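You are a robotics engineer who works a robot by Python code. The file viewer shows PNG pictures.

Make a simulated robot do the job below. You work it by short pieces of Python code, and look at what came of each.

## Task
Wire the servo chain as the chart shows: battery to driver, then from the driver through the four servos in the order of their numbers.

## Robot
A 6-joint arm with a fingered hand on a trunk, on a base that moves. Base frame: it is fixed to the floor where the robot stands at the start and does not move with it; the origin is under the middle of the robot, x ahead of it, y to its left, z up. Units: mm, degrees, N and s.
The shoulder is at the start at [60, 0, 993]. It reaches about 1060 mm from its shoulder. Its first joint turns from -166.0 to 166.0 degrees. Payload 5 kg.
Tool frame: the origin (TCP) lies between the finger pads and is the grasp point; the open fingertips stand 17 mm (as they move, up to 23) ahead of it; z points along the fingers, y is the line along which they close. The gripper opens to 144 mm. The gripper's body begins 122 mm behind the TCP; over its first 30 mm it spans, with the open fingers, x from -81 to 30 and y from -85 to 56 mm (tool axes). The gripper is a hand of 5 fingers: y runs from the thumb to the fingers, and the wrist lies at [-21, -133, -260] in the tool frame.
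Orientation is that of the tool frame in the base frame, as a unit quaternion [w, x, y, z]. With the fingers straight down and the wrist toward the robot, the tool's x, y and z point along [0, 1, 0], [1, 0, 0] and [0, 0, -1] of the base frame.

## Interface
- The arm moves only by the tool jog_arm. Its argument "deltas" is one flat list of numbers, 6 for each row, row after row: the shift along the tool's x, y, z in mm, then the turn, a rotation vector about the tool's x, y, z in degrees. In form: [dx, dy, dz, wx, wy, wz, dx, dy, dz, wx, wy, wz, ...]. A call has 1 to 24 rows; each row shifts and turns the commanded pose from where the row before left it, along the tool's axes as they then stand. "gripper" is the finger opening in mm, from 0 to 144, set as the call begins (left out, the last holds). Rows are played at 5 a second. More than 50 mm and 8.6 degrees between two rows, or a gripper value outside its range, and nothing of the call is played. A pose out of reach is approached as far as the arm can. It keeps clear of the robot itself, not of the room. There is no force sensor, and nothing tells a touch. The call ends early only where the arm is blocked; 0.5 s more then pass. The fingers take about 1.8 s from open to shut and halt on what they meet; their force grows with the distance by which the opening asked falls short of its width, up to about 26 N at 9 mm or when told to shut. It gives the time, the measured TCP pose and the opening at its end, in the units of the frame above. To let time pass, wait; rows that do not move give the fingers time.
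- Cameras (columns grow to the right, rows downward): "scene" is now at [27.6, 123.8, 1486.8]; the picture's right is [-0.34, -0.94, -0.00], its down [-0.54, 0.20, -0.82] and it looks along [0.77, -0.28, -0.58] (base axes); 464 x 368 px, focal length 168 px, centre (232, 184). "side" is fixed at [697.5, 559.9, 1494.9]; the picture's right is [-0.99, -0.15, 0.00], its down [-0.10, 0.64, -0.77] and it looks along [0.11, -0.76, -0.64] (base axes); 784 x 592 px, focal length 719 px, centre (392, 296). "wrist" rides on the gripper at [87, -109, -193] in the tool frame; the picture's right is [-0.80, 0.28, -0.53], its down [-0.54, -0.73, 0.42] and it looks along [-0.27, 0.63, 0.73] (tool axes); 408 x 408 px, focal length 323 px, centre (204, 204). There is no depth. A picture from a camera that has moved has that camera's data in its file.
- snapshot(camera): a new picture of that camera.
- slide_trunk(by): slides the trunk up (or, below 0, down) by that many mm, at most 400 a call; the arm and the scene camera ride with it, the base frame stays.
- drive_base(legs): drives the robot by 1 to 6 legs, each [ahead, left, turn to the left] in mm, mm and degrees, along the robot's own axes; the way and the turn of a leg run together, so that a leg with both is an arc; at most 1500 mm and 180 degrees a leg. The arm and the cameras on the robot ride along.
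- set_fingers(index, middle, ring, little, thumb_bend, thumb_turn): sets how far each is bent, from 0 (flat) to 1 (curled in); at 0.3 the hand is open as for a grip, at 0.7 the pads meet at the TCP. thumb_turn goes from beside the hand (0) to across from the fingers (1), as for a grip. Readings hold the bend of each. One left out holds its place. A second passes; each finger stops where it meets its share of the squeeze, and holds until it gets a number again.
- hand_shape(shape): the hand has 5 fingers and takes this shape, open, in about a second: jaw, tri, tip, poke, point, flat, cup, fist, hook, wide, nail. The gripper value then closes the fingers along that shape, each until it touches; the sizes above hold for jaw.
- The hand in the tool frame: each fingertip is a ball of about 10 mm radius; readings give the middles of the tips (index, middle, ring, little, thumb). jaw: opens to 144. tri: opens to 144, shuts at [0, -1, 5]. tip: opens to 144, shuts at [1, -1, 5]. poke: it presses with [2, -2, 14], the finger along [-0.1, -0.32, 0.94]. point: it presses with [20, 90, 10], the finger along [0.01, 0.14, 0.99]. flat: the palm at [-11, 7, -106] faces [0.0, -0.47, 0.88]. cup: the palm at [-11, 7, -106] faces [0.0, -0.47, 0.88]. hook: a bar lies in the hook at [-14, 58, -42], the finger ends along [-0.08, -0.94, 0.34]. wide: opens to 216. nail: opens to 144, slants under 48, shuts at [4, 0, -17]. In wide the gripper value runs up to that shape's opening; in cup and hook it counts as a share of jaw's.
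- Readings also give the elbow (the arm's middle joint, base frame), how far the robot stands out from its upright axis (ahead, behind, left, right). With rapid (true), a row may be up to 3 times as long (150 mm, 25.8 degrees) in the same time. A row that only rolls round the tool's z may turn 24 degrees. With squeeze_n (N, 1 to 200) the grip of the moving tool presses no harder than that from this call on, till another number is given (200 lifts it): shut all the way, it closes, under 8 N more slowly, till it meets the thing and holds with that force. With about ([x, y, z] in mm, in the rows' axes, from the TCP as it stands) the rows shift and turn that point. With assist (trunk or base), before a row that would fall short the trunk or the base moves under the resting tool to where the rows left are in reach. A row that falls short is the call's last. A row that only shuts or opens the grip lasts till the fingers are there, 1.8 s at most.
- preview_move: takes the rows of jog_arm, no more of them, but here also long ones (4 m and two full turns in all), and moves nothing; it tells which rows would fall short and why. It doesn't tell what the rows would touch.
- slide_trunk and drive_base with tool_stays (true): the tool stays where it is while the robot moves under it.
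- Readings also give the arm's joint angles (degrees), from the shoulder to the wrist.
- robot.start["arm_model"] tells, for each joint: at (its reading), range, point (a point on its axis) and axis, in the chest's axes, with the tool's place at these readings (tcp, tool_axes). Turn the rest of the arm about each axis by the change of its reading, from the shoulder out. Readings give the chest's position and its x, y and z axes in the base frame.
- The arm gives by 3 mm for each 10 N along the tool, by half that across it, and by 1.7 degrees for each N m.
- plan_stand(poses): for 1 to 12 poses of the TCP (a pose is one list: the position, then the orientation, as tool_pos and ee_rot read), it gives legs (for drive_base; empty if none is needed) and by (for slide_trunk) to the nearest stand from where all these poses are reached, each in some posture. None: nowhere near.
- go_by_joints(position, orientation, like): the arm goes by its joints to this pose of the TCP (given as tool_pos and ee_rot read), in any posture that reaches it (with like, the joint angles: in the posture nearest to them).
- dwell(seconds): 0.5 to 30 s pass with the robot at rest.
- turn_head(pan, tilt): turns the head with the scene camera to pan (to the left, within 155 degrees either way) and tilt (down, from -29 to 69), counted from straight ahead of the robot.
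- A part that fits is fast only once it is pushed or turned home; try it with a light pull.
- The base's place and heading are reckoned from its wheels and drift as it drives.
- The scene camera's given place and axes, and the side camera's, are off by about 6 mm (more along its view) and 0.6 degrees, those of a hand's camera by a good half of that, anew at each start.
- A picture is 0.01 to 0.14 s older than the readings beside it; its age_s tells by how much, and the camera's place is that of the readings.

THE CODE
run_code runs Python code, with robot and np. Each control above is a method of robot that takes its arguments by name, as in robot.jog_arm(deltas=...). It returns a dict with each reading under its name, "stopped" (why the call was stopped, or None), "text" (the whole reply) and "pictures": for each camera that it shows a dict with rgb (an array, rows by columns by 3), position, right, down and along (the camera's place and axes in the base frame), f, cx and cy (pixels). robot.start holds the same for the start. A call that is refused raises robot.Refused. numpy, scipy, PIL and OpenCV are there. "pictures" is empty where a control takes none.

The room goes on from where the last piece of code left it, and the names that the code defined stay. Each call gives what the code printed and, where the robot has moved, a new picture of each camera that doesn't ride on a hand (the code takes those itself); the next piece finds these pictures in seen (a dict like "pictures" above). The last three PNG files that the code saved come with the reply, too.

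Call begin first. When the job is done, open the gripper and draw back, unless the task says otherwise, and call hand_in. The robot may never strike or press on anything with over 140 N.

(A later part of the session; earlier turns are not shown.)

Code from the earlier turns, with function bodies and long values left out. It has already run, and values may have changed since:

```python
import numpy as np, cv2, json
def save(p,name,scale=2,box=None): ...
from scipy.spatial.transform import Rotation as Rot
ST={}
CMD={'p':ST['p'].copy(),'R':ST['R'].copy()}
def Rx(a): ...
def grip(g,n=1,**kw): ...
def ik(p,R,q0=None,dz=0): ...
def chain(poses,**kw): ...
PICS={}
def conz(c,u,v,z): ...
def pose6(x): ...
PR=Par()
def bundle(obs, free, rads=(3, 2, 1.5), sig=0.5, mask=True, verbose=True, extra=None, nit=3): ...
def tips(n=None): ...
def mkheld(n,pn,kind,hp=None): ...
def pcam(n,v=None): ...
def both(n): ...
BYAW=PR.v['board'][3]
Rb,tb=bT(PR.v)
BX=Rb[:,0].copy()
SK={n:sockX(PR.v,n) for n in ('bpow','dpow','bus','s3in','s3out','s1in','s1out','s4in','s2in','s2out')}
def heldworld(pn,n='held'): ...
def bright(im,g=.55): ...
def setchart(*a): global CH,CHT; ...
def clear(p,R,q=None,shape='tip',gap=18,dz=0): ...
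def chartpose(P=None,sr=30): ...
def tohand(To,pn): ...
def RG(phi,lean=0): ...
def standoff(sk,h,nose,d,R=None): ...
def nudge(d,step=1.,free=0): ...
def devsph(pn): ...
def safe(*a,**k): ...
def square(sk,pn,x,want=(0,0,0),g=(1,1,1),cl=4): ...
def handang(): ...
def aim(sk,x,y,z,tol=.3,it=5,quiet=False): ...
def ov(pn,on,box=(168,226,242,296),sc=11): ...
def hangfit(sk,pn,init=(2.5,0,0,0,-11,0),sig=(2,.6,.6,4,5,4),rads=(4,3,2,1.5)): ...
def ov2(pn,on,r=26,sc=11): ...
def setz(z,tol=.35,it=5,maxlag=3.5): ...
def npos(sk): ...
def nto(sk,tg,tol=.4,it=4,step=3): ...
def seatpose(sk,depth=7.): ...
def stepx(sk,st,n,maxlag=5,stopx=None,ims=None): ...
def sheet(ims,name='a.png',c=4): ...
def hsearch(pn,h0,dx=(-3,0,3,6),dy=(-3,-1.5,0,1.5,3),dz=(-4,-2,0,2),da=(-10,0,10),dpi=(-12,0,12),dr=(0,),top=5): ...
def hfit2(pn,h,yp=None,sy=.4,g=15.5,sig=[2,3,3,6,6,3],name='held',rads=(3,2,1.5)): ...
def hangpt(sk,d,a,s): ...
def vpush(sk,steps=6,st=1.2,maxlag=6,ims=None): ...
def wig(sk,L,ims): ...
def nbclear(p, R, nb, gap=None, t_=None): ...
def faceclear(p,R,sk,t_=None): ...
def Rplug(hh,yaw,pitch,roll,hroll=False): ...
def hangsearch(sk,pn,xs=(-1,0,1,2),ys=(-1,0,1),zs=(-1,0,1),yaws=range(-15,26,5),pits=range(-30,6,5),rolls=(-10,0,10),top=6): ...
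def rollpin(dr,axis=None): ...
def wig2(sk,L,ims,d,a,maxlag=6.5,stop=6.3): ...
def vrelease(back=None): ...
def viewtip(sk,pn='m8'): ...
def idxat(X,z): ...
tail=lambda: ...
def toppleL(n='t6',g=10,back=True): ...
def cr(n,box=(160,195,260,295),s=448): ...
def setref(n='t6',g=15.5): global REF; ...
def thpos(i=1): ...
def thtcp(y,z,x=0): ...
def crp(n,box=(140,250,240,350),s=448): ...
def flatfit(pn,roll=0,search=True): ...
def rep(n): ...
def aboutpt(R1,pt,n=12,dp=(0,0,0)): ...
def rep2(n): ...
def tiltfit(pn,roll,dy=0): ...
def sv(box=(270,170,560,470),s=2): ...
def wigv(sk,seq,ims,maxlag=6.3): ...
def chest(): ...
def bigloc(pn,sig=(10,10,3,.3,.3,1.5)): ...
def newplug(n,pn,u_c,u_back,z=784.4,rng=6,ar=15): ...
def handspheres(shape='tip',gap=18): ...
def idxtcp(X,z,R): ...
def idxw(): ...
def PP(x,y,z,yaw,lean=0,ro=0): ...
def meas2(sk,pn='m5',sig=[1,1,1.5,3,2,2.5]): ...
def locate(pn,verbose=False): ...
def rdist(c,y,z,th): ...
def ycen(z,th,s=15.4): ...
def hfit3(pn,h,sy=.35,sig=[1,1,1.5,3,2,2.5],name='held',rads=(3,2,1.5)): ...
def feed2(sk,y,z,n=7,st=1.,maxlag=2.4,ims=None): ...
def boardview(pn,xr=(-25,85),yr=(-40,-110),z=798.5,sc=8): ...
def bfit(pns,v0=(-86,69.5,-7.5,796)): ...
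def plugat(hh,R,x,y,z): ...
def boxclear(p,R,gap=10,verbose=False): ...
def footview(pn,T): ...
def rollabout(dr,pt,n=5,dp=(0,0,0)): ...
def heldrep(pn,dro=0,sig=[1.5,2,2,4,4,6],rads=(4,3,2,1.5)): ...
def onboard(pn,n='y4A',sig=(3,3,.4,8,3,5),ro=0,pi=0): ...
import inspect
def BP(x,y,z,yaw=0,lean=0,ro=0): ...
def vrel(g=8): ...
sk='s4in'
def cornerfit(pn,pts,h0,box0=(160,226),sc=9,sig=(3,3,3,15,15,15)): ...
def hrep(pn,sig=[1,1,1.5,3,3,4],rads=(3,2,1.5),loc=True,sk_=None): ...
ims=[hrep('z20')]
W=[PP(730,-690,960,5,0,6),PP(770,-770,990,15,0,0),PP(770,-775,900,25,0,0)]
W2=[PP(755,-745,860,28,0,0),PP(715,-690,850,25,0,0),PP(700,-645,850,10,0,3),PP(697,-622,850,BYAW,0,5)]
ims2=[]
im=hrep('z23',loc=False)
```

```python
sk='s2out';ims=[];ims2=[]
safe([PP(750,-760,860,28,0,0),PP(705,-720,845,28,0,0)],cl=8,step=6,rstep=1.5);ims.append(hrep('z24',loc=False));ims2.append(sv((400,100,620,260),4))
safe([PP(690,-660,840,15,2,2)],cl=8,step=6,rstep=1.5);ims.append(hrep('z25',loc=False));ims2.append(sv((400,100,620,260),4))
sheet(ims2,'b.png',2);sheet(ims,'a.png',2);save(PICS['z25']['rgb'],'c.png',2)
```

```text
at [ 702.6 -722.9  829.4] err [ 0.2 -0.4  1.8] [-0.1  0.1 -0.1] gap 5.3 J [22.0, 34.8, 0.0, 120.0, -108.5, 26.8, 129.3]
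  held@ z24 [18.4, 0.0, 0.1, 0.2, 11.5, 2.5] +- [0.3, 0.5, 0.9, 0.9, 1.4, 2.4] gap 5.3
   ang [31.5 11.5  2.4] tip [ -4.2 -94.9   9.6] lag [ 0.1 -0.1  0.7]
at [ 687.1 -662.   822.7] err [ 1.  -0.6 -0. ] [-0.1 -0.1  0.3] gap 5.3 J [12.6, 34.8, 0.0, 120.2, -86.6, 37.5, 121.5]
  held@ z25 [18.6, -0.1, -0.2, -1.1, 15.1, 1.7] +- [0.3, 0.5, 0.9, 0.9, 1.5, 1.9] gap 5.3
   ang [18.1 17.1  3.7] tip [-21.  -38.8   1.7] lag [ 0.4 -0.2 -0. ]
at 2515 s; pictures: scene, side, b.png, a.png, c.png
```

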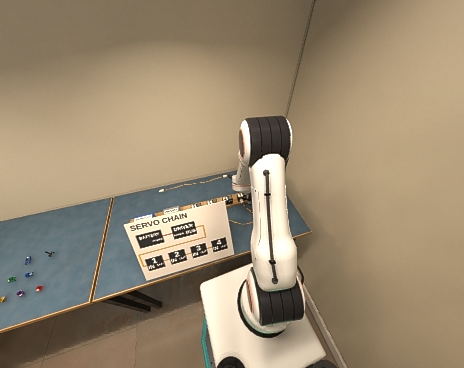

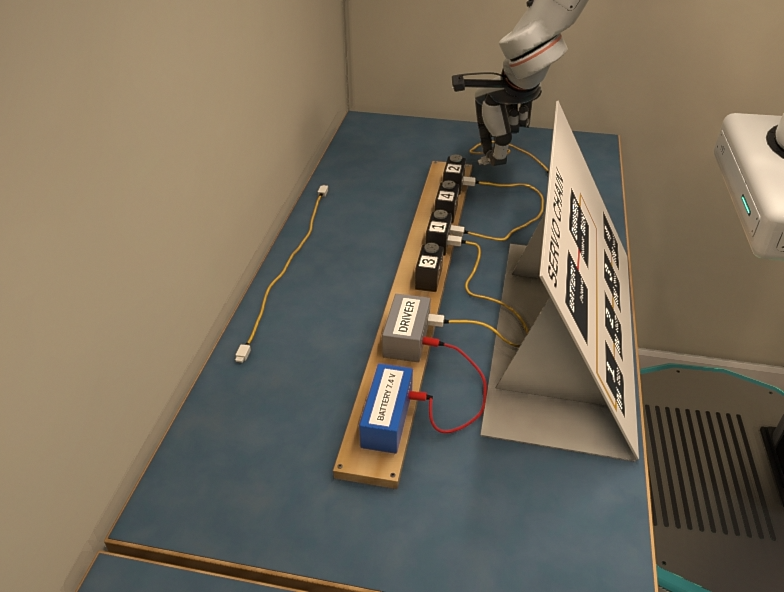

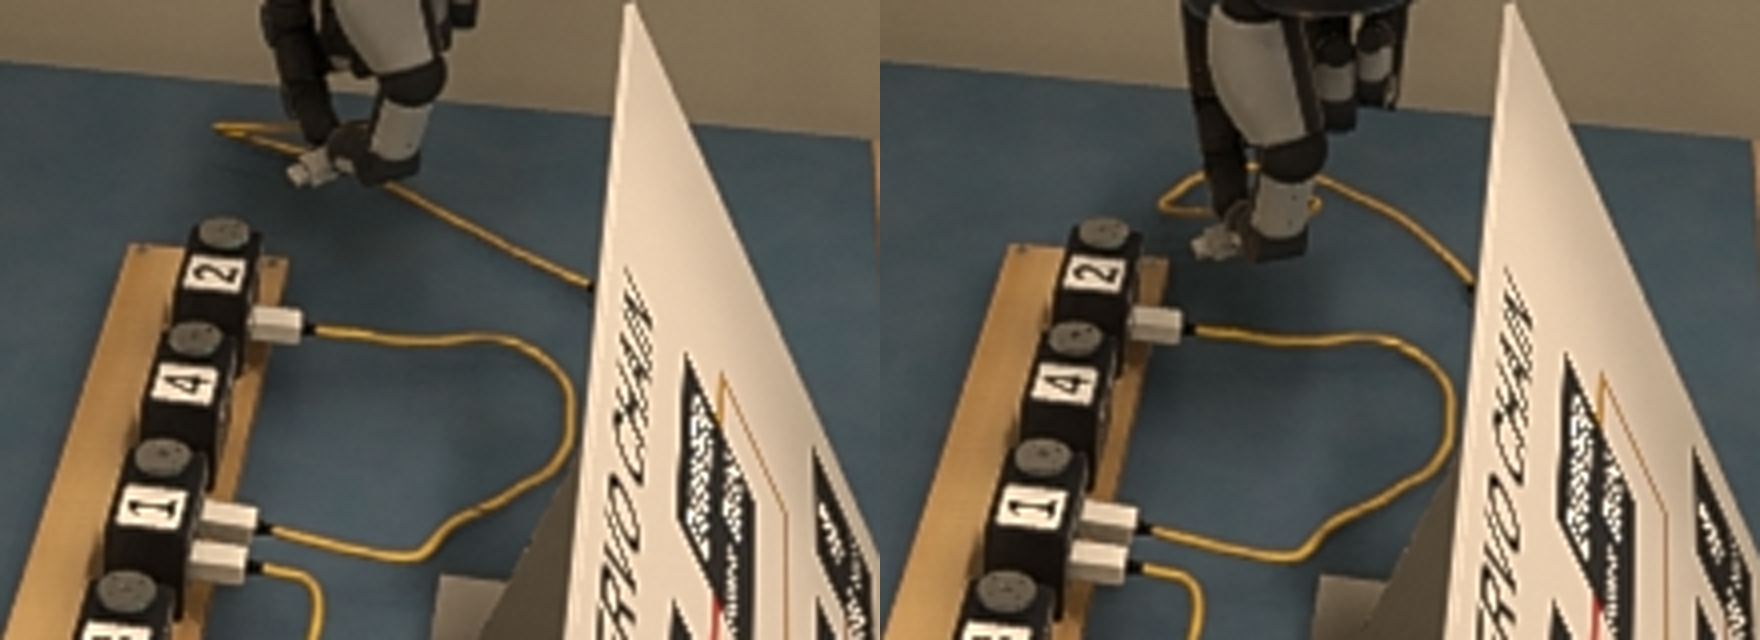

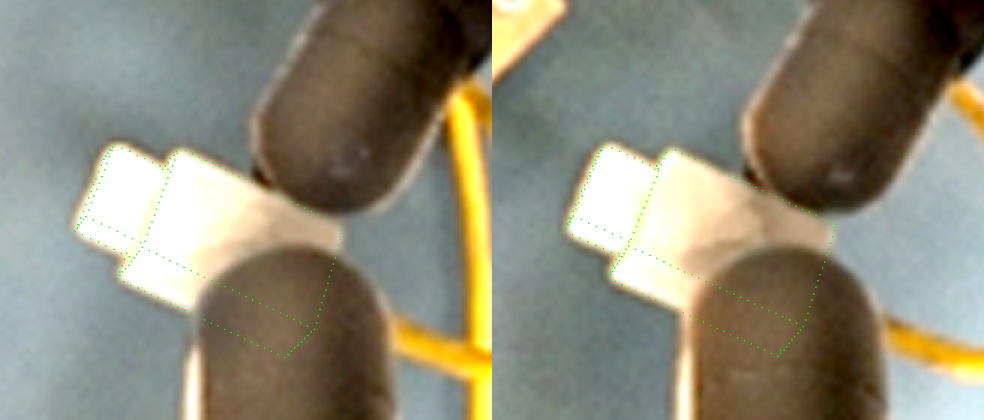

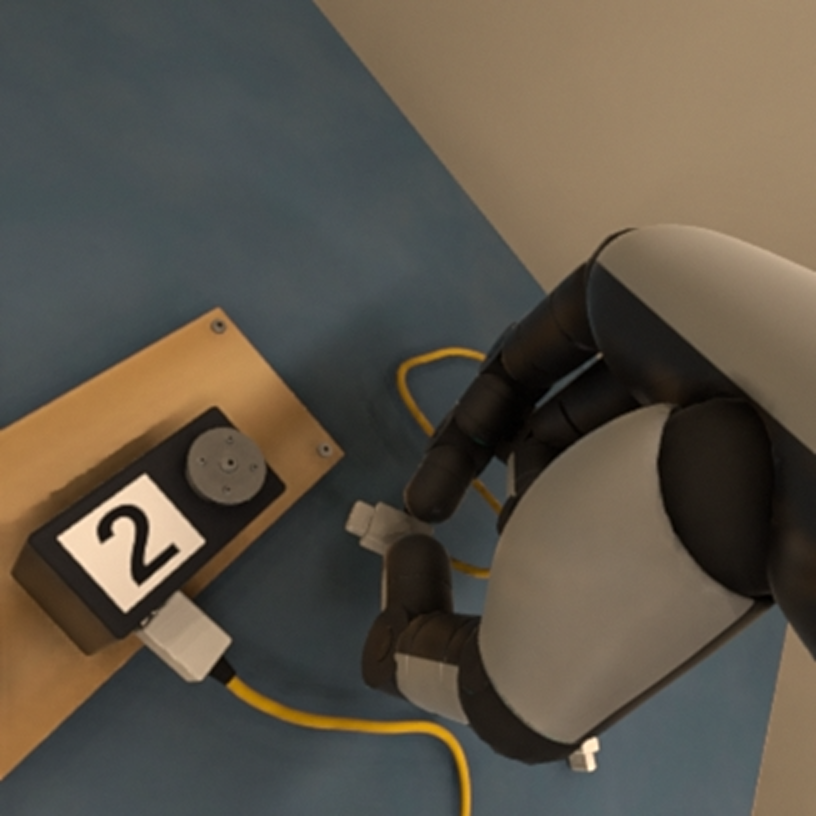

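```python
locate('z25');devsph('z25')
d,a=hangfit('s2in','z25',(6.5,0,0,0,0,0));save(ov2('z25',['seat'],30,12),'a.png',1)
PR.v['y4B']
c=pcam('z25');print(conz(c,584/2,757/2,786))
```

```text
s2in z25 tip [6.1, 1.0, -0.3] ang [4.8, 1.7, -12.4] +- [0.2, 0.2, 0.6, 1.1, 4.8, 0.5]
[ 550.8 -675.5  786. ]
at 2515 s; pictures: a.png
```

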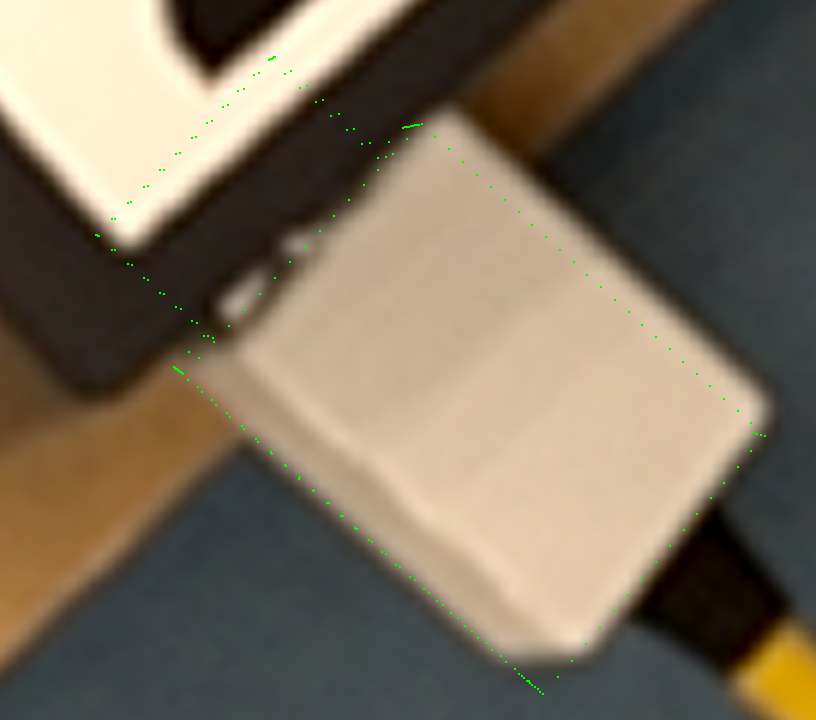

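```python
hh=PR.v['held'].copy();hh[5]=0
Ri=Rplug(hh,1,1.5,3,hroll=True);ps=standoff(sk,hh,7,16,Ri)+[0,0,3]
W=[(ps+Rb@[-2,-14,4],Ri),(ps,Ri)]
for m,q in chain(W,step=12,rstep=3): print('  ',{k:m[k] for k in ('chart','table','rwall','dev','jump','err','j6')},np.round(q))
safe(W,cl=4,step=4,rstep=1.2)
im=hrep('z26');print(ST['r']['finger_gap'],handang(),nbclear(CMD['p']+BX*19-[0,0,3],CMD['R'],'s2in'))
save(im,'a.png',1.5);save(PICS['z26']['rgb'],'c.png',2)
```

```text
{'chart': 14, 'table': 47, 'rwall': 162, 'dev': 35, 'jump': 5, 'err': np.float64(0.0), 'j6': 37} [  8.  34.   0. 126. -96.  38. 159.]
   {'chart': 0, 'table': 43, 'rwall': 196, 'dev': 32, 'jump': 1, 'err': np.float64(0.0), 'j6': 38} [  6.  35.   0. 126. -95.  38. 159.]
{'chart': 14, 'dev': 35, 'table': 47, 'wall': 259, 'rwall': 167, 'jump': 9, 'err': np.float64(0.0), 'j6': 37} [  8.2  33.9   0.  126.2 -96.3  37.7 158.7]
{'chart': 0, 'dev': 32, 'table': 43, 'wall': 273, 'rwall': 203, 'jump': 2, 'err': np.float64(0.0), 'j6': 38} [  6.2  34.6   0.  125.9 -95.3  38.5 159.3]
NOT MOVED
Traceback (most recent call last):
  File "code506", line 5, in <module>
    safe(W,cl=4,step=4,rstep=1.2)
    ~~~~^^^^^^^^^^^^^^^^^^^^^^^^^
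  File "code78", line 4, in safe
    if not _safe(*a,**k): raise Halt('safe')
                          ^^^^^^^^^^^^^^^^^^
Halt: safe
at 2515 s; pictures: none, as the robot has not moved
```

```python
q00=np.array(ST['r']['joint angles'])
for yaw in (1,4):
  for ro in (3,5,7):
    row=[]
    for d_ in (16,10,0,-4):
        R=Rplug(hh,yaw,1.5,ro,hroll=True);p=standoff(sk,hh,7,d_,R);q,e=ik(p,R,q00);row.append((clear(p,R,q,'nail',5)['chart'],clear(p,R,None,'nail',5)['chart'],nbclear(p,R,'s2in')))
    print(yaw,ro,row)
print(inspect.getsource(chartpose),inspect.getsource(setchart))
```

```text
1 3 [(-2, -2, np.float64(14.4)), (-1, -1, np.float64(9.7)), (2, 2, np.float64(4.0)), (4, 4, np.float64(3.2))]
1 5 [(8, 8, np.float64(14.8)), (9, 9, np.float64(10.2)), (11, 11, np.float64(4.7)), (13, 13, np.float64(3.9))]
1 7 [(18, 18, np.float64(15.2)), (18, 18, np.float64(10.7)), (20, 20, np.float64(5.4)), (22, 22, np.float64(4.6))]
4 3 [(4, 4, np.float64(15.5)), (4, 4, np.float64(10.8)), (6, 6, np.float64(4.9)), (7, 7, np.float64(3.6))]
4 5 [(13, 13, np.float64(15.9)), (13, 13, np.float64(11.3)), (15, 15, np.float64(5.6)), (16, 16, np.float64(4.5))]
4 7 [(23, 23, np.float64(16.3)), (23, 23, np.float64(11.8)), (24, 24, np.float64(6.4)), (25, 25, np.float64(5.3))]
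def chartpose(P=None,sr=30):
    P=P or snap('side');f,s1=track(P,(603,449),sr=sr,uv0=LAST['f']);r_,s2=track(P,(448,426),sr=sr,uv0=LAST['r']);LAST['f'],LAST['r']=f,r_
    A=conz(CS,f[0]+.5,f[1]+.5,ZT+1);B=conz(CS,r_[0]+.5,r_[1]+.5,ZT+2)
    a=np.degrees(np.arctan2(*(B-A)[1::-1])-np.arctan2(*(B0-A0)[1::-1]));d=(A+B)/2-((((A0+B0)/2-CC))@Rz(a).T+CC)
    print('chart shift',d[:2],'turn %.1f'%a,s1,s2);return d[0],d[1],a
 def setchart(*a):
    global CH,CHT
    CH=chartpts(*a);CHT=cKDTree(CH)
at 2515 s; pictures: none, as the robot has not moved
```

```python
Ri=Rplug(hh,2,1.5,5,hroll=True);ps=standoff(sk,hh,7,16,Ri)+[0,0,3]
W=[(ps+Rb@[-2,-14,4],Ri),(ps,Ri)]
safe(W,cl=4,step=4,rstep=1.2)
im=hrep('z26');print(ST['r']['finger_gap'],handang(),nbclear(CMD['p']+BX*19-[0,0,3],CMD['R'],'s2in'))
save(im,'a.png',1.5);save(PICS['z26']['rgb'],'c.png',2)
```

```text
at [ 692.3 -615.4  816.9] err [-0.5  0.2  0.3] [-0.  -0.2  0.2] gap 5.3 J [7.7, 33.7, 0.0, 126.7, -95.8, 35.3, 159.7]
  held@ z26 [18.5, -0.1, -0.3, -2.2, 17.7, -3.3] +- [0.3, 0.5, 0.9, 0.8, 1.0, 1.7] gap 5.3
   ang [1.3 4.2 2. ] tip [-17.6   2.    1.8] lag [-0.2  0.1  0.1]
5.3 [  1.9 -13.8   4.9] 4.4
at 2521 s; pictures: scene, side, a.png, c.png
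```

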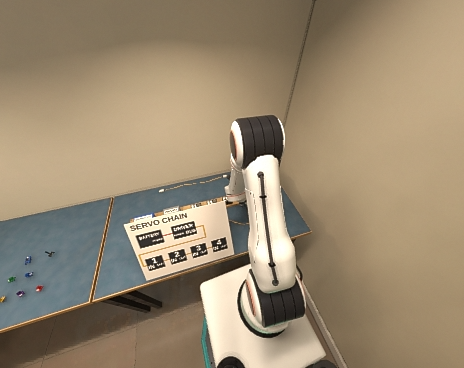

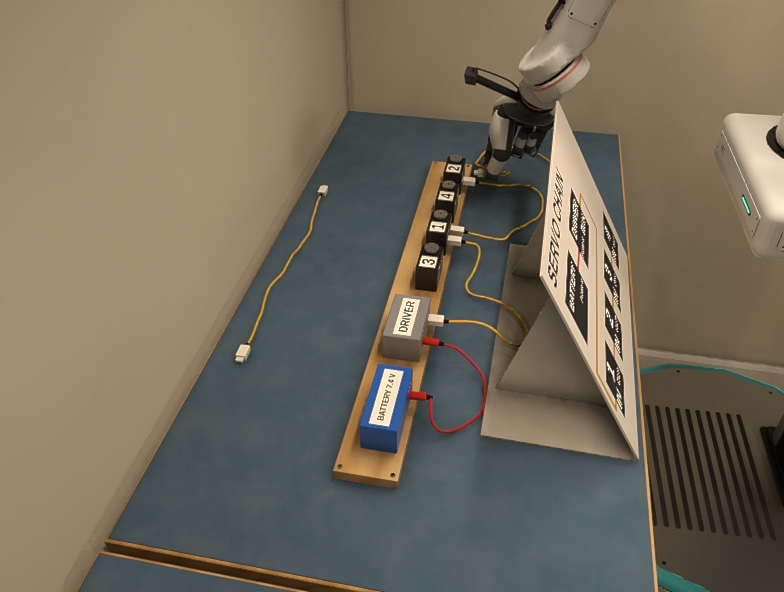

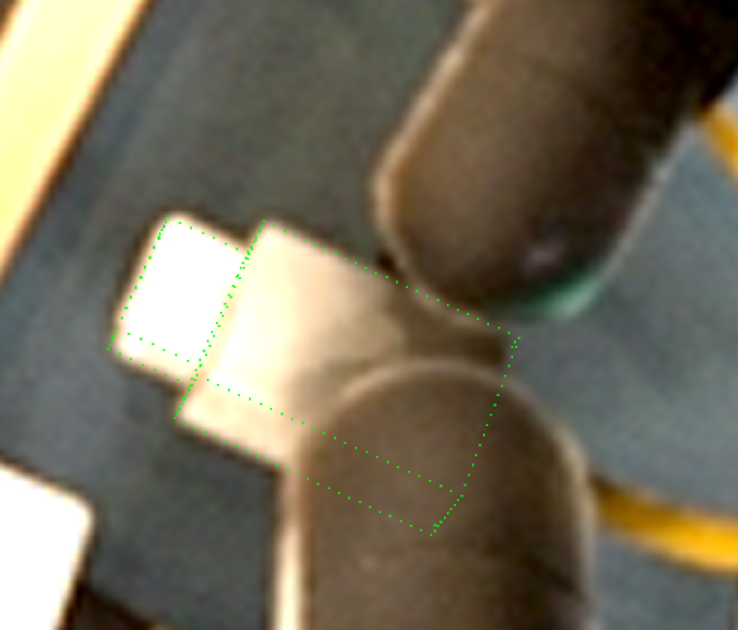

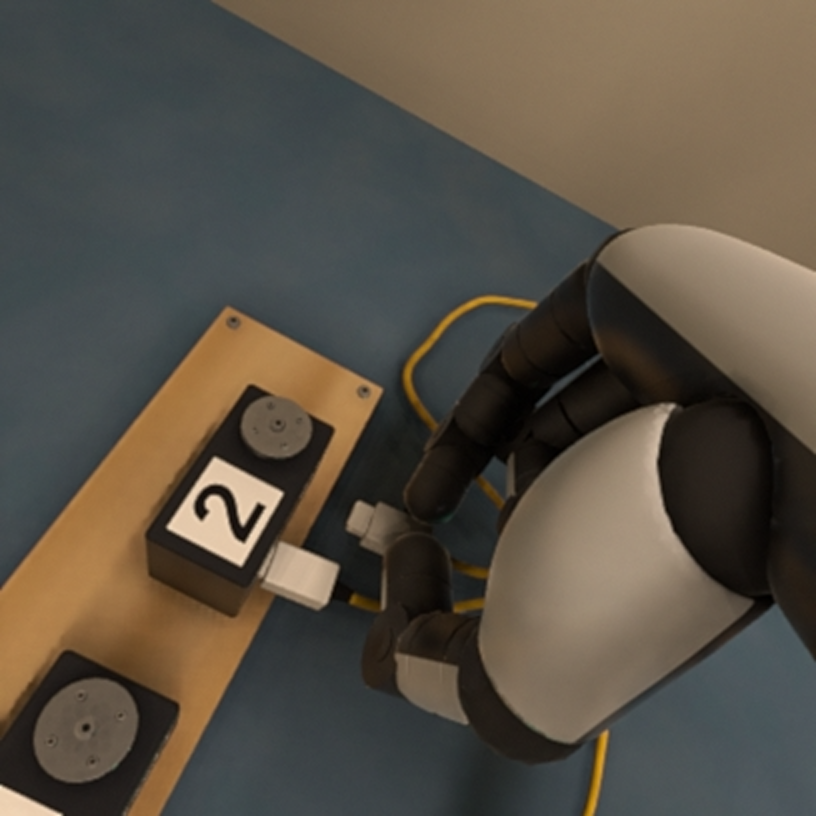

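```python
square(sk,'z26',-12,want=(1.5,2.7,3.2),cl=4)
aim(sk,-7,0,.4)
im=hrep('z27');print(ST['r']['finger_gap'],tips().tolist(),handang());im2=hrep('z27b')
sheet([im,im2],'a.png',2);save(bright(PICS['z27']['rgb'],.8),'c.png',6,box=(120,220,260,350))
```

```text
square {'chart': 17, 'dev': 27, 'table': 40, 'wall': 275, 'rwall': 198}
aim [-6.3  0.2  0.1] tries 2 lag [0.1 0.8 0.7]
  held@ z27 [18.5, -0.1, -0.3, -2.8, 18.5, -4.6] +- [0.3, 0.5, 0.9, 0.7, 1.0, 1.4] gap 5.3
   ang [1.  3.9 2.2] tip [-6.4  0.1 -0. ] lag [0.1 0.8 0.7]
5.3 [[5.0, 12.6, -15.3], [3.2, -16.3, -18.4]] [  1.5 -15.    6.3]
  held@ z27b [18.5, -0.1, -0.4, -2.9, 18.7, -4.9] +- [0.3, 0.5, 0.9, 0.8, 1.0, 1.5] gap 5.3
   ang [0.9 4.1 2. ] tip [-6.4  0.1 -0.1] lag [0.1 0.8 0.7]
at 2523 s; pictures: scene, side, a.png, c.png
```

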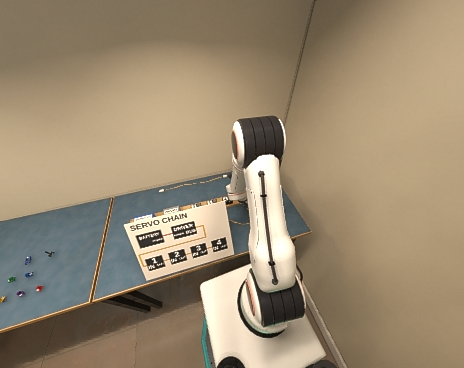

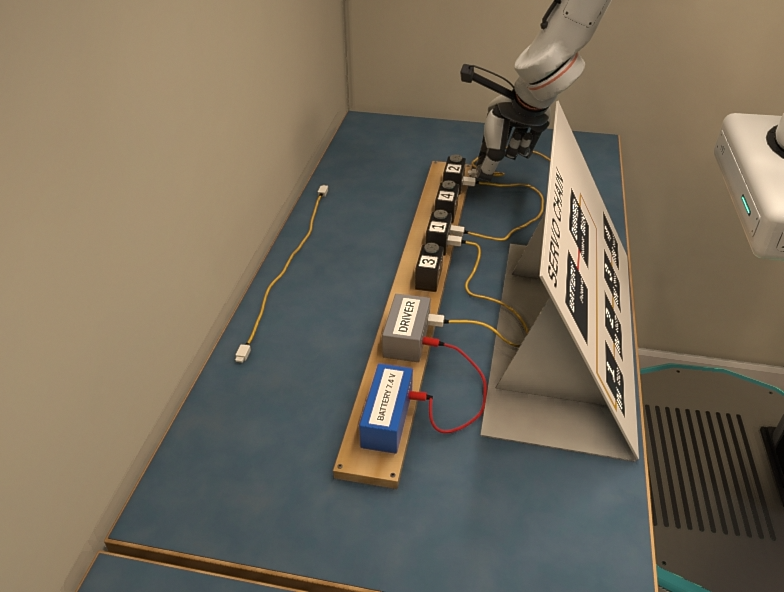

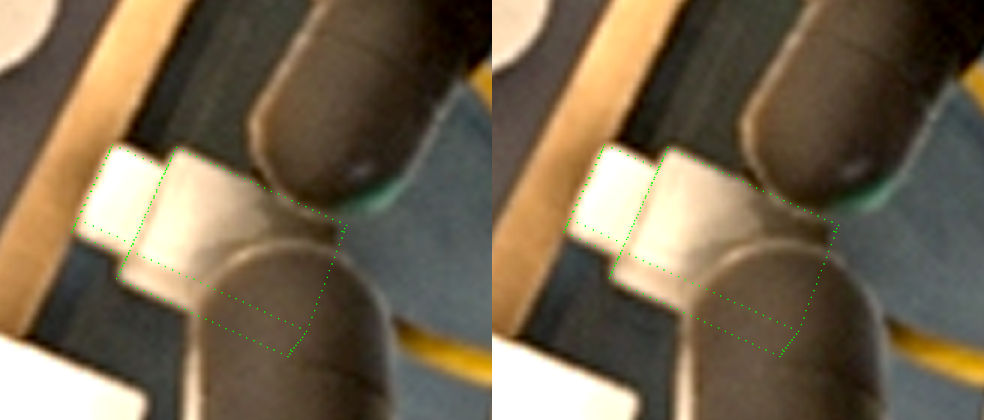

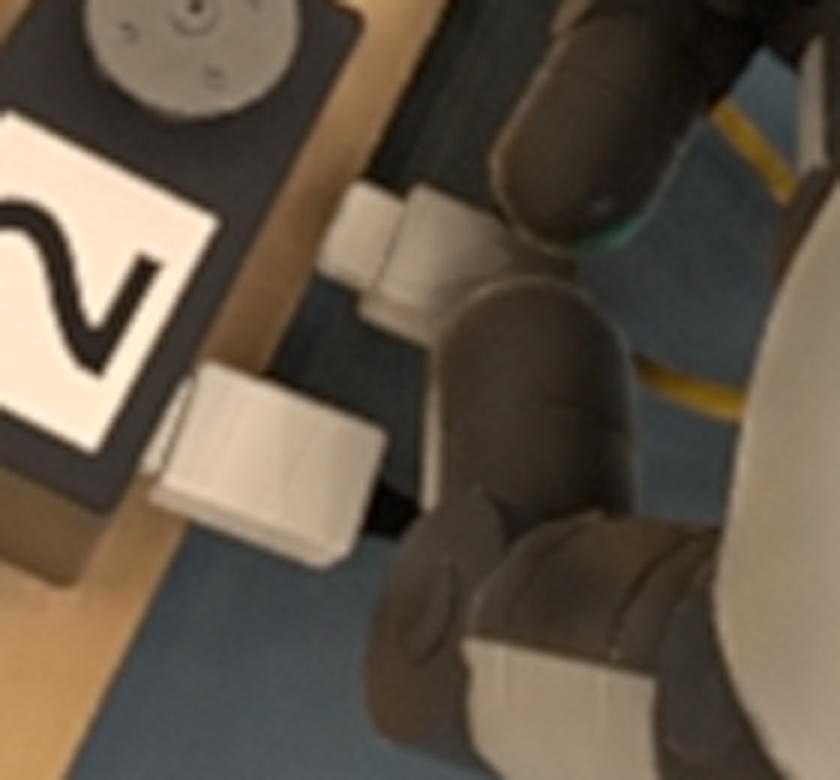

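```python
ims=[]
for pn in ('z17','z21','z25','z26','z27'):
    try:
        locate(pn);devsph(pn)
        d,a=hangfit('s2in',pn,(5.5,0,0,3,0,0),sig=(2,.4,.4,4,4,3));ims.append(ov2(pn,['seat'],28,7))
    except Exception as e: print(pn,e)
sheet([cv2.resize(i,(392,392)) for i in ims],'a.png',5)
```

```text
s2in z17 tip [5.9, -0.2, 0.1] ang [-0.8, -1.4, 0.3] +- [1.9, 0.3, 0.4, 2.3, 3.8, 1.7]
  s2in z21 tip [6.7, 0.1, 0.1] ang [4.6, -0.7, 1.6] +- [0.3, 0.3, 0.4, 1.7, 3.4, 2.2]
  s2in z25 tip [7.1, 0.9, 0.3] ang [6.2, -4.8, -0.1] +- [0.1, 0.1, 0.4, 0.7, 2.6, 0.6]
  s2in z26 tip [5.9, 0.1, -0.7] ang [4.4, 3.7, 0.7] +- [0.1, 0.1, 0.4, 0.5, 1.2, 0.7]
  s2in z27 tip [5.4, -0.1, 0.3] ang [6.0, -2.9, 0.5] +- [0.1, 0.1, 0.4, 0.7, 2.4, 0.8]
at 2523 s; pictures: a.png
```

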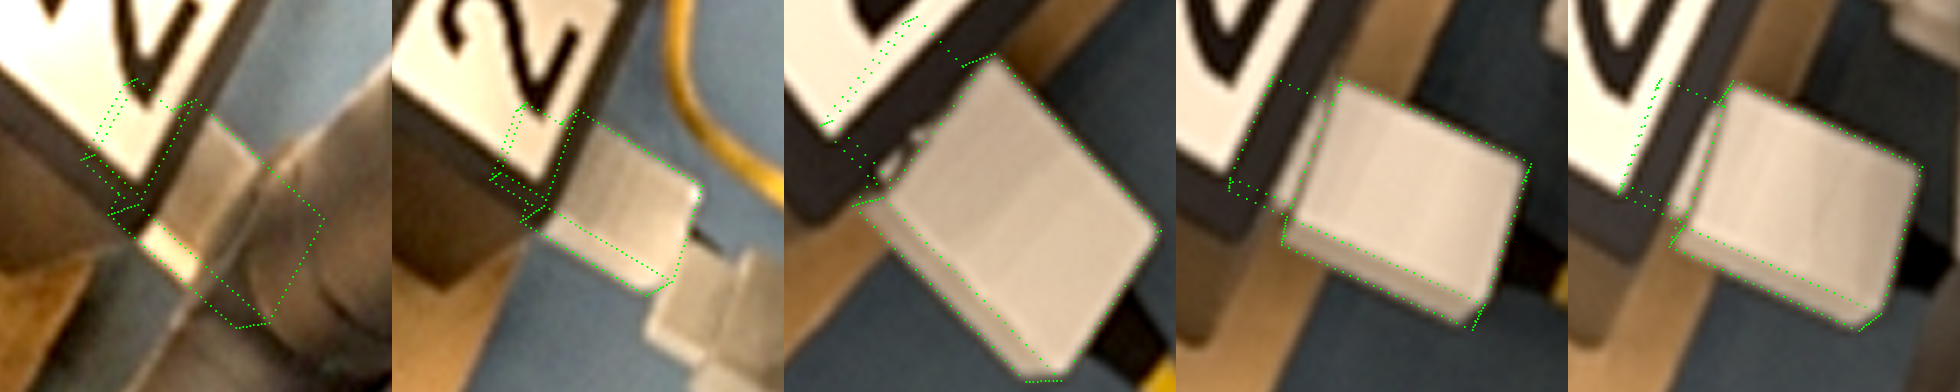

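```python
def feed3(sk,y,z,n=5,st=1.,maxlag=1.6,ims=None,lag0=0):
    cy=cz=0
    for i in range(n):
        nudge([st,cy,cz],1);pn,q=npos(sk);devsph(pn);lag=Rb.T@(ST['p']-CMD['p']);R,t=heldworld(pn);h=Rb.T@(t+R[:,0]*7-SK[sk])
        print(pn,'pinch',np.round(q,1),'tip',np.round(h,1),'lag',np.round(lag,1),'gap',ST['r']['finger_gap'])
        if ims is not None:
            o=mkheld('held',pn,'white');ims.append(cv2.resize(ov(pn,[o[1]],(150,226,242,316),9),(460,450)))
        cy,cz=(np.clip(.6*(y-h[1]),-.5,.5),np.clip(.6*(z-h[2]),-.5,.5)) if h[0]<1.5 else (0,0)
        if -(lag[0]-lag0)>maxlag: break
aim(sk,-3.5,0,.3);im=hrep('z28');aim(sk,-1.8,0,.3)
ims=[];feed3(sk,0,.3,n=4,ims=ims)
sheet(ims,'a.png',4)
```

```text
aim [-3.2  0.1  0.4] tries 3 lag [-1.2 -0.3  1.1]
  held@ z28 [18.5, -0.1, -0.2, -2.5, 18.9, -5.9] +- [0.3, 0.5, 0.9, 0.8, 1.0, 1.5] gap 5.3
   ang [1.3 4.1 0.9] tip [-3.2  0.2  0.6] lag [-1.2 -0.3  1.1]
aim [-1.4  0.7  0.7] tries 5 lag [-1.   1.2 -0.2]
k515 pinch [-26.4  -1.5  14.5] tip [-0.4  0.   0.8] lag [-1.   0.3 -1.6] gap 5.4
k516 pinch [-26.3  -1.4  14.8] tip [-0.2  0.2  1.1] lag [-1.5  0.5 -1.1] gap 5.7
k517 pinch [-25.5  -1.3  13.6] tip [ 0.6  0.3 -0. ] lag [-2.3 -0.6 -0.6] gap 5.4
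at 2530 s; pictures: scene, side, a.png
```

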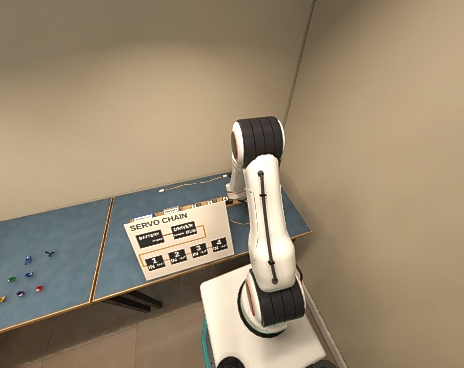

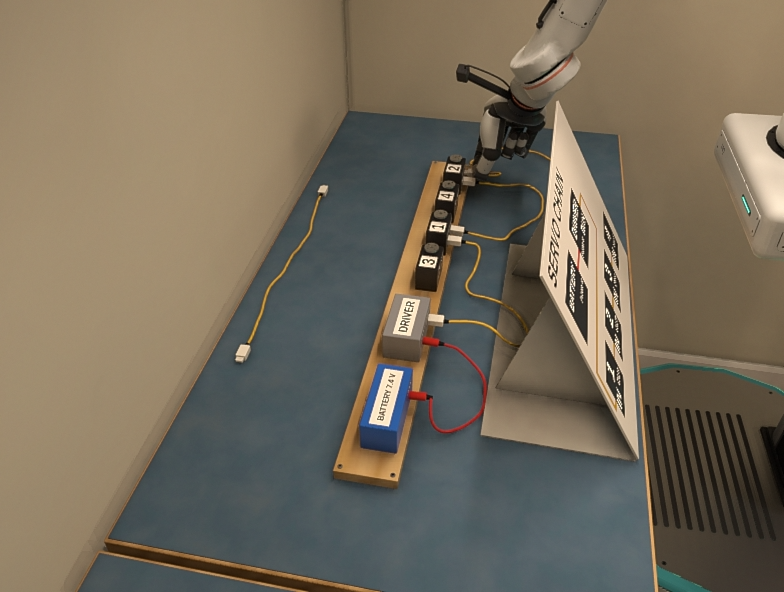

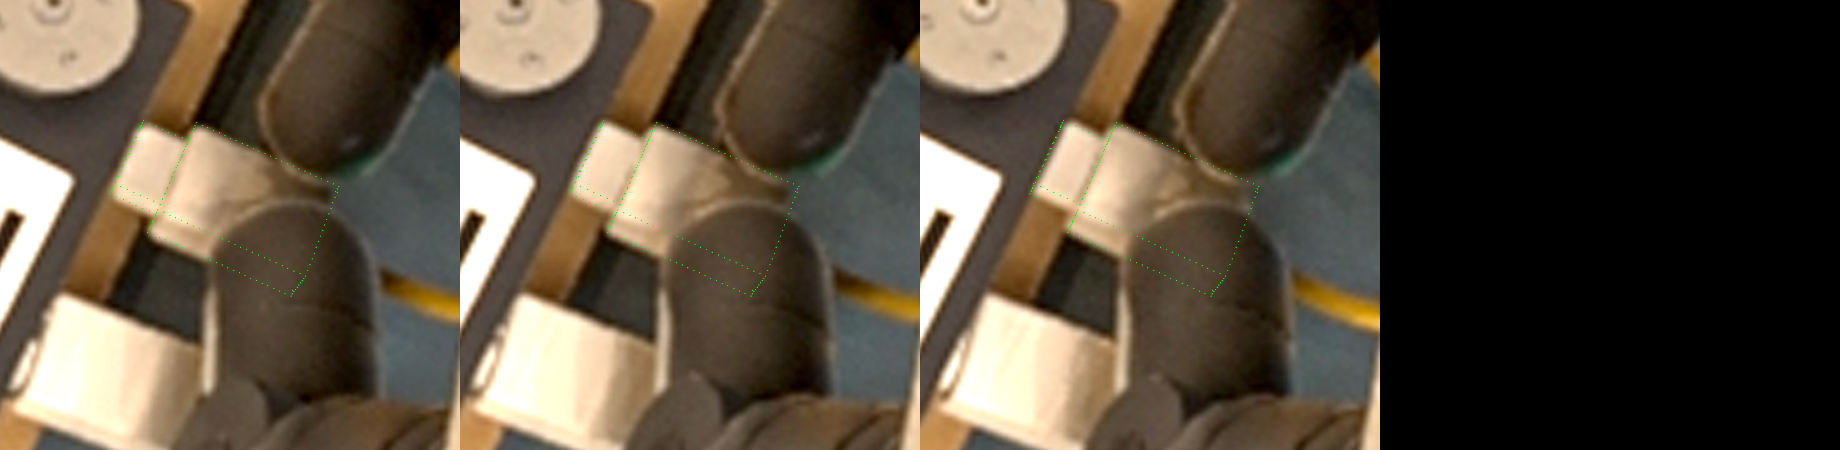

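```python
ims=[];feed3(sk,0,.2,n=3,st=.8,ims=ims,maxlag=3.0)
sheet(ims,'a.png',4)
```

```text
k518 pinch [-24.8  -1.4  13.9] tip [1.2 0.2 0.2] lag [-1.2  0.6 -0.5] gap 5.3
k519 pinch [-24.1  -1.   14.2] tip [1.9 0.6 0.5] lag [-2.3  0.4 -0.3] gap 5.3
k520 pinch [-24.   -1.4  13.6] tip [ 2.1  0.2 -0.1] lag [-3.   0.3 -0.3] gap 5.3
at 2531 s; pictures: scene, side, a.png
```

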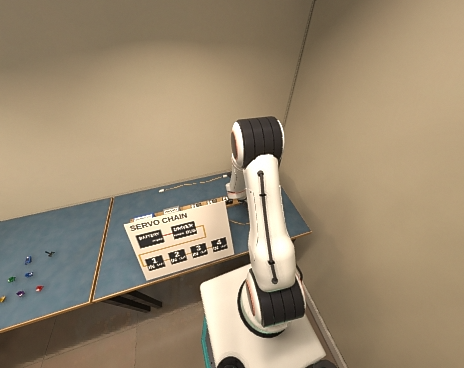

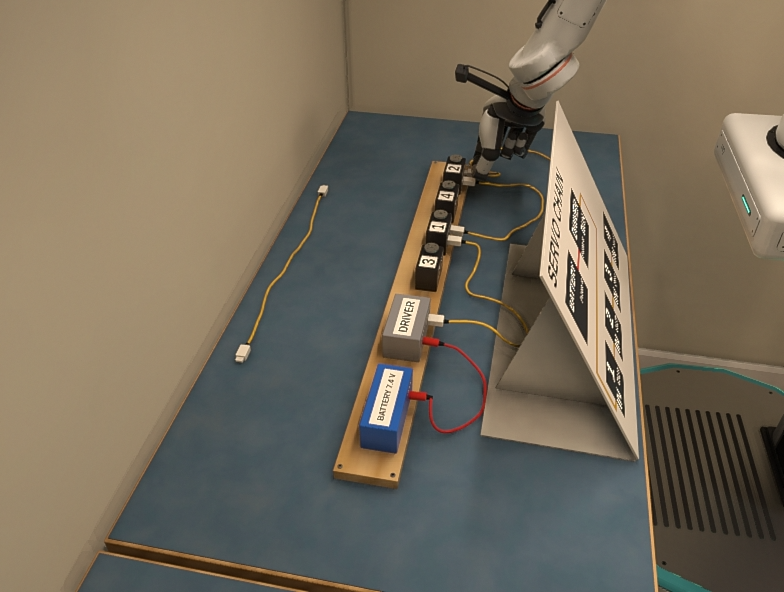

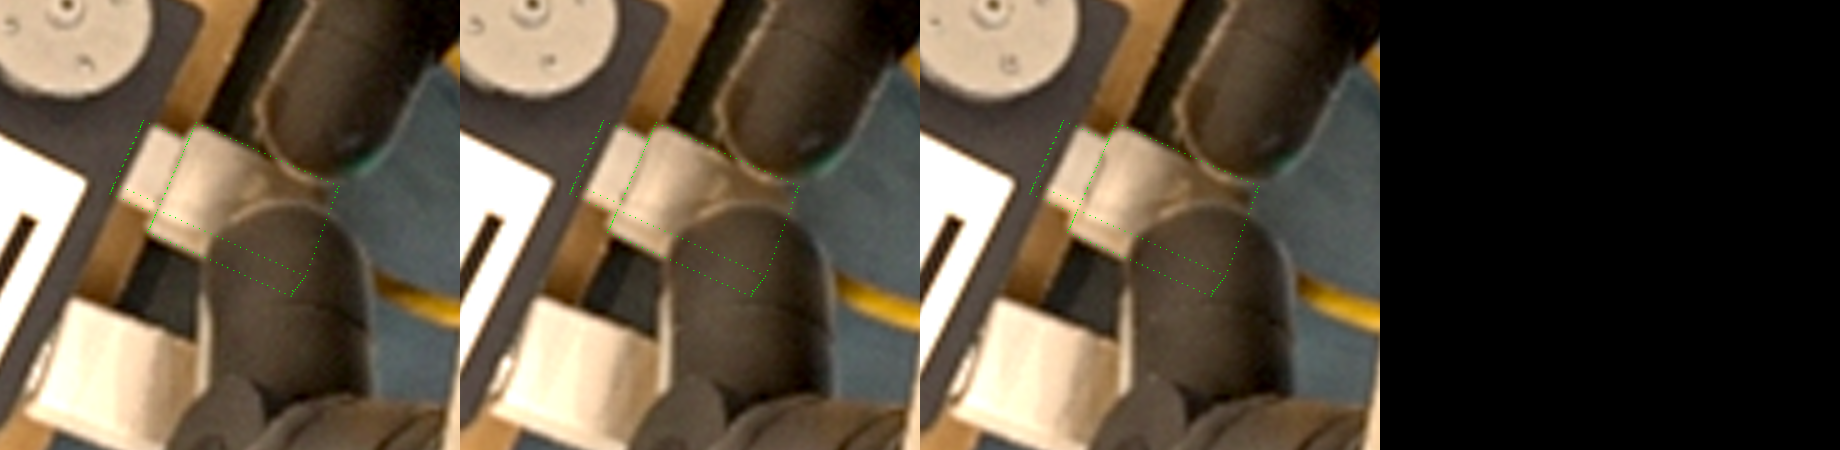

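```python
def wig3(sk,seq,ims,maxlag=4.2,stop=4.2):
    for d in seq:
        d=list(d)
        if -(Rb.T@(ST['p']-CMD['p']))[0]>maxlag-.8: d[0]=min(d[0],0)
        nudge(d,1);pn,q=npos(sk);devsph(pn);lag=Rb.T@(ST['p']-CMD['p'])
        h0=PR.v['held'].copy();PR.add('held',h0,[.7,.4,.4,2,2,1.5]);o=mkheld('held',pn,'white');bundle([o],['held'],rads=(2,1.5),verbose=False)
        R,t=heldworld(pn);h=Rb.T@(t+R[:,0]*7-SK[sk])
        print(pn,d,'pinch',np.round(q,1),'tip',np.round(h,1),'ang',np.round(Rot.from_matrix(Rb.T@R).as_euler('ZYX',degrees=True),1),'lag',np.round(lag,1),'gap',ST['r']['finger_gap'],'h',np.round(PR.v['held'],1))
        ims.append(cv2.resize(ov(pn,[o[1]],(150,226,242,316),9),(460,450)))
        if h[0]>stop: break
ims=[];wig3(sk,[[0,0,-.8],[.5,0,-.7],[.4,.7,0],[.4,0,-.4]],ims)
sheet(ims,'a.png',4)
```

```text
k521 [0, 0, -0.8] pinch [-22.9  -0.8  12.8] tip [ 2.1  0.3 -0.9] ang [-0.8  3.5  1.5] lag [-2.3  0.3 -0.1] gap 5.3 h [17.5 -0.2  0.  -4.6 18.  -5.9]
k522 [0.5, 0, -0.7] pinch [-22.8  -0.7  12.7] tip [ 2.2  0.2 -0.9] ang [-1.8  3.3  1.6] lag [-2.8  0.3  0.6] gap 5.3 h [17.6 -0.3  0.1 -5.6 17.6 -6. ]
k523 [0.4, 0.7, 0] pinch [-21.8  -1.   11.7] tip [ 2.2 -0.2 -1.9] ang [-2.3  3.2  2. ] lag [-1.8 -0.5 -0.3] gap 5.3 h [16.6 -0.4  0.3 -6.2 17.5 -5.8]
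k524 [0.4, 0, -0.4] pinch [-21.7  -1.   11.7] tip [ 2.2 -0.1 -1.9] ang [-1.7  3.4  1.8] lag [-2.1 -0.5  0.1] gap 5.3 h [16.5 -0.3  0.3 -5.5 17.8 -5.8]
at 2533 s; pictures: scene, side, a.png
```

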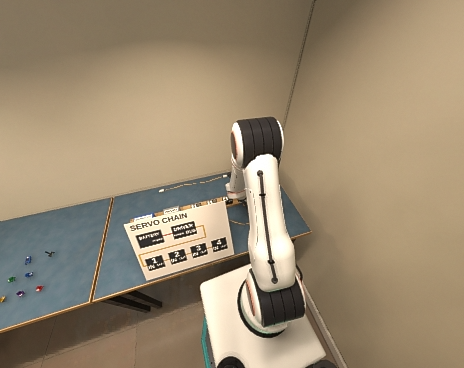

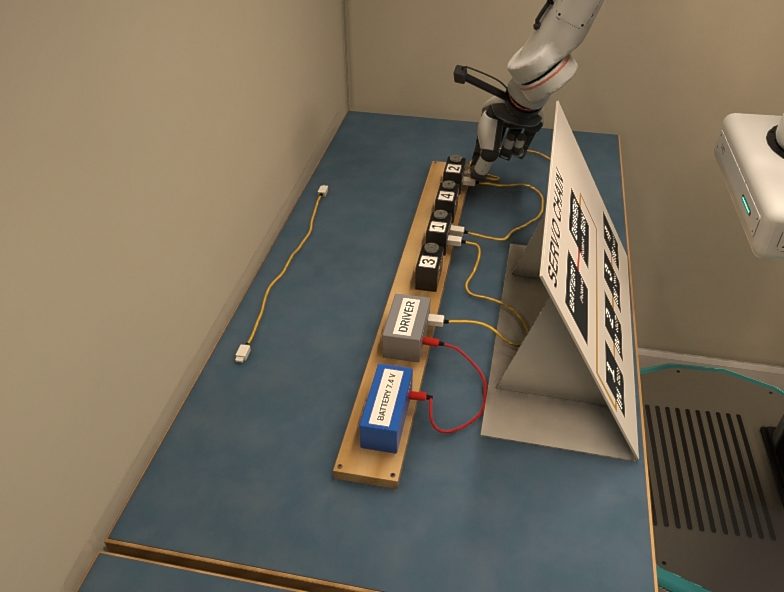

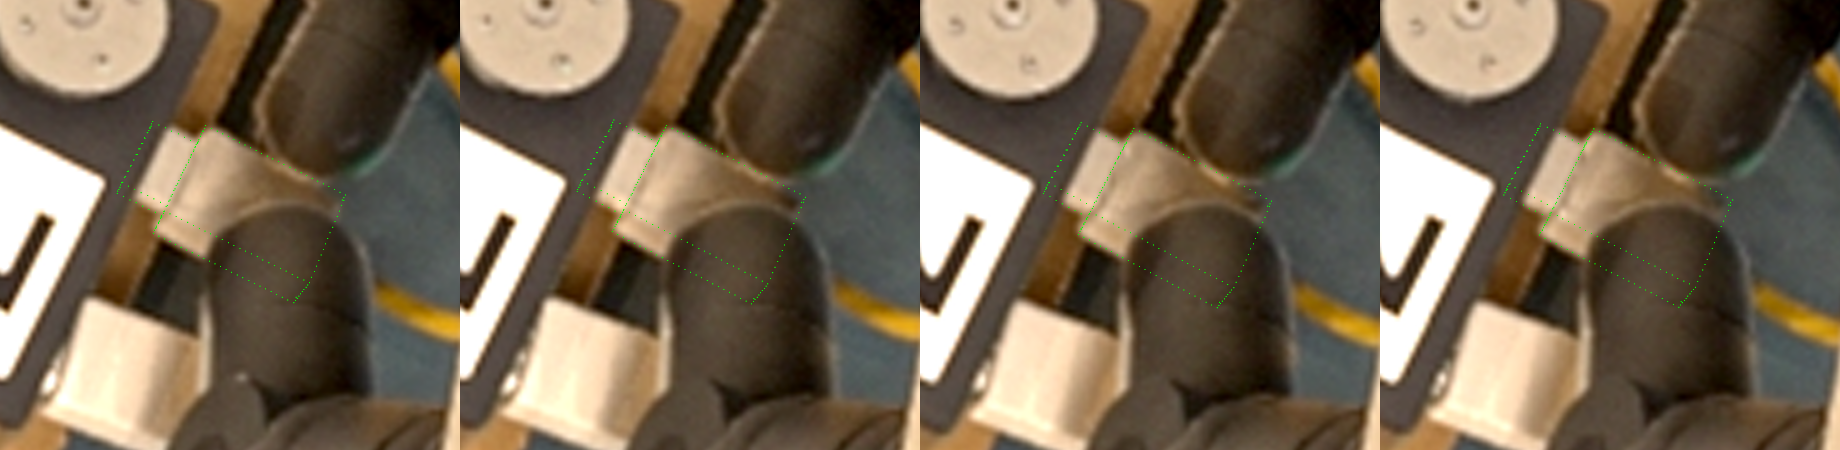

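```python
ims=[]
for pn in ('k518','k520','k521','k524'):
    for z0 in (0,):
        d,a=hangfit(sk,pn,(2,0,z0,0,2,2),sig=(1,.5,.5,4,6,4),rads=(3,2,1.5));print('    inhand',np.round(tohand(pose6(PR.v['seat']),pn),1));ims.append(ov2(pn,['seat'],26,9))
sheet(ims,'a.png',4)
```

```text
s2out k518 tip [1.8, 0.0, -0.1] ang [0.1, 3.3, -0.8] +- [0.1, 0.2, 0.5, 1.0, 1.7, 1.7]
    inhand [18.9 -0.1 -0.9 -3.6 17.9 -7.9]
  s2out k520 tip [2.2, -0.1, -0.2] ang [-1.0, 3.0, -0.3] +- [0.1, 0.2, 0.5, 0.9, 1.3, 1.8]
    inhand [18.6 -0.1 -0.5 -4.8 17.5 -7.6]
  s2out k521 tip [2.1, 0.2, -0.3] ang [-2.0, 2.9, 1.6] +- [0.1, 0.2, 0.5, 1.0, 1.4, 2.6]
    inhand [17.7 -0.1  0.5 -5.8 17.2 -6.1]
  s2out k524 tip [2.3, 0.5, -0.4] ang [-1.5, 3.0, 1.8] +- [0.1, 0.2, 0.5, 1.1, 1.4, 2.7]
    inhand [17.   0.4  1.6 -5.3 17.5 -5.7]
at 2533 s; pictures: none, as the robot has not moved
```

```python
PR.v['held']=np.array([16.8,.2,1.3,-5.3,17.5,-5.7])
nudge([-.8,0,0],1);grip(0,n=3,squeeze_n=15)
ims=[];wig3(sk,[[.5,-.6,0],[.7,-.4,0],[.7,0,-.3],[.6,.5,0]],ims,maxlag=4.6)
sheet(ims,'a.png',4)
```

```text
k525 [0.5, -0.6, 0] pinch [-21.5  -1.2  11.7] tip [ 2.2  0.3 -0.8] ang [-1.7  2.8  2. ] lag [-0.5 -1.  -0.2] gap 3.3 h [16.5  0.4  1.2 -5.5 17.3 -5.6]
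k526 [0.7, -0.4, 0] pinch [-21.3  -1.4  11.9] tip [ 2.2  0.2 -0.8] ang [-1.7  3.3  2.4] lag [-1.1 -0.8 -0.1] gap 3.3 h [16.4  0.5  1.2 -5.5 17.7 -5.2]
k527 [0.7, 0, -0.3] pinch [-20.9  -1.8  11.3] tip [ 2.3 -0.3 -1.4] ang [-2.7  2.9  2.4] lag [-1.5 -0.3  0.9] gap 3.1 h [16.1  0.6  1.2 -6.4 17.1 -5.4]
k528 [0.6, 0.5, 0] pinch [-20.8  -1.9  11.5] tip [ 2.2 -0.4 -1.3] ang [-2.8  2.9  2.5] lag [-1.9 -0.8  0.8] gap 3.1 h [15.9  0.6  1.2 -6.5 17.1 -5.4]
at 2536 s; pictures: scene, side, a.png
```

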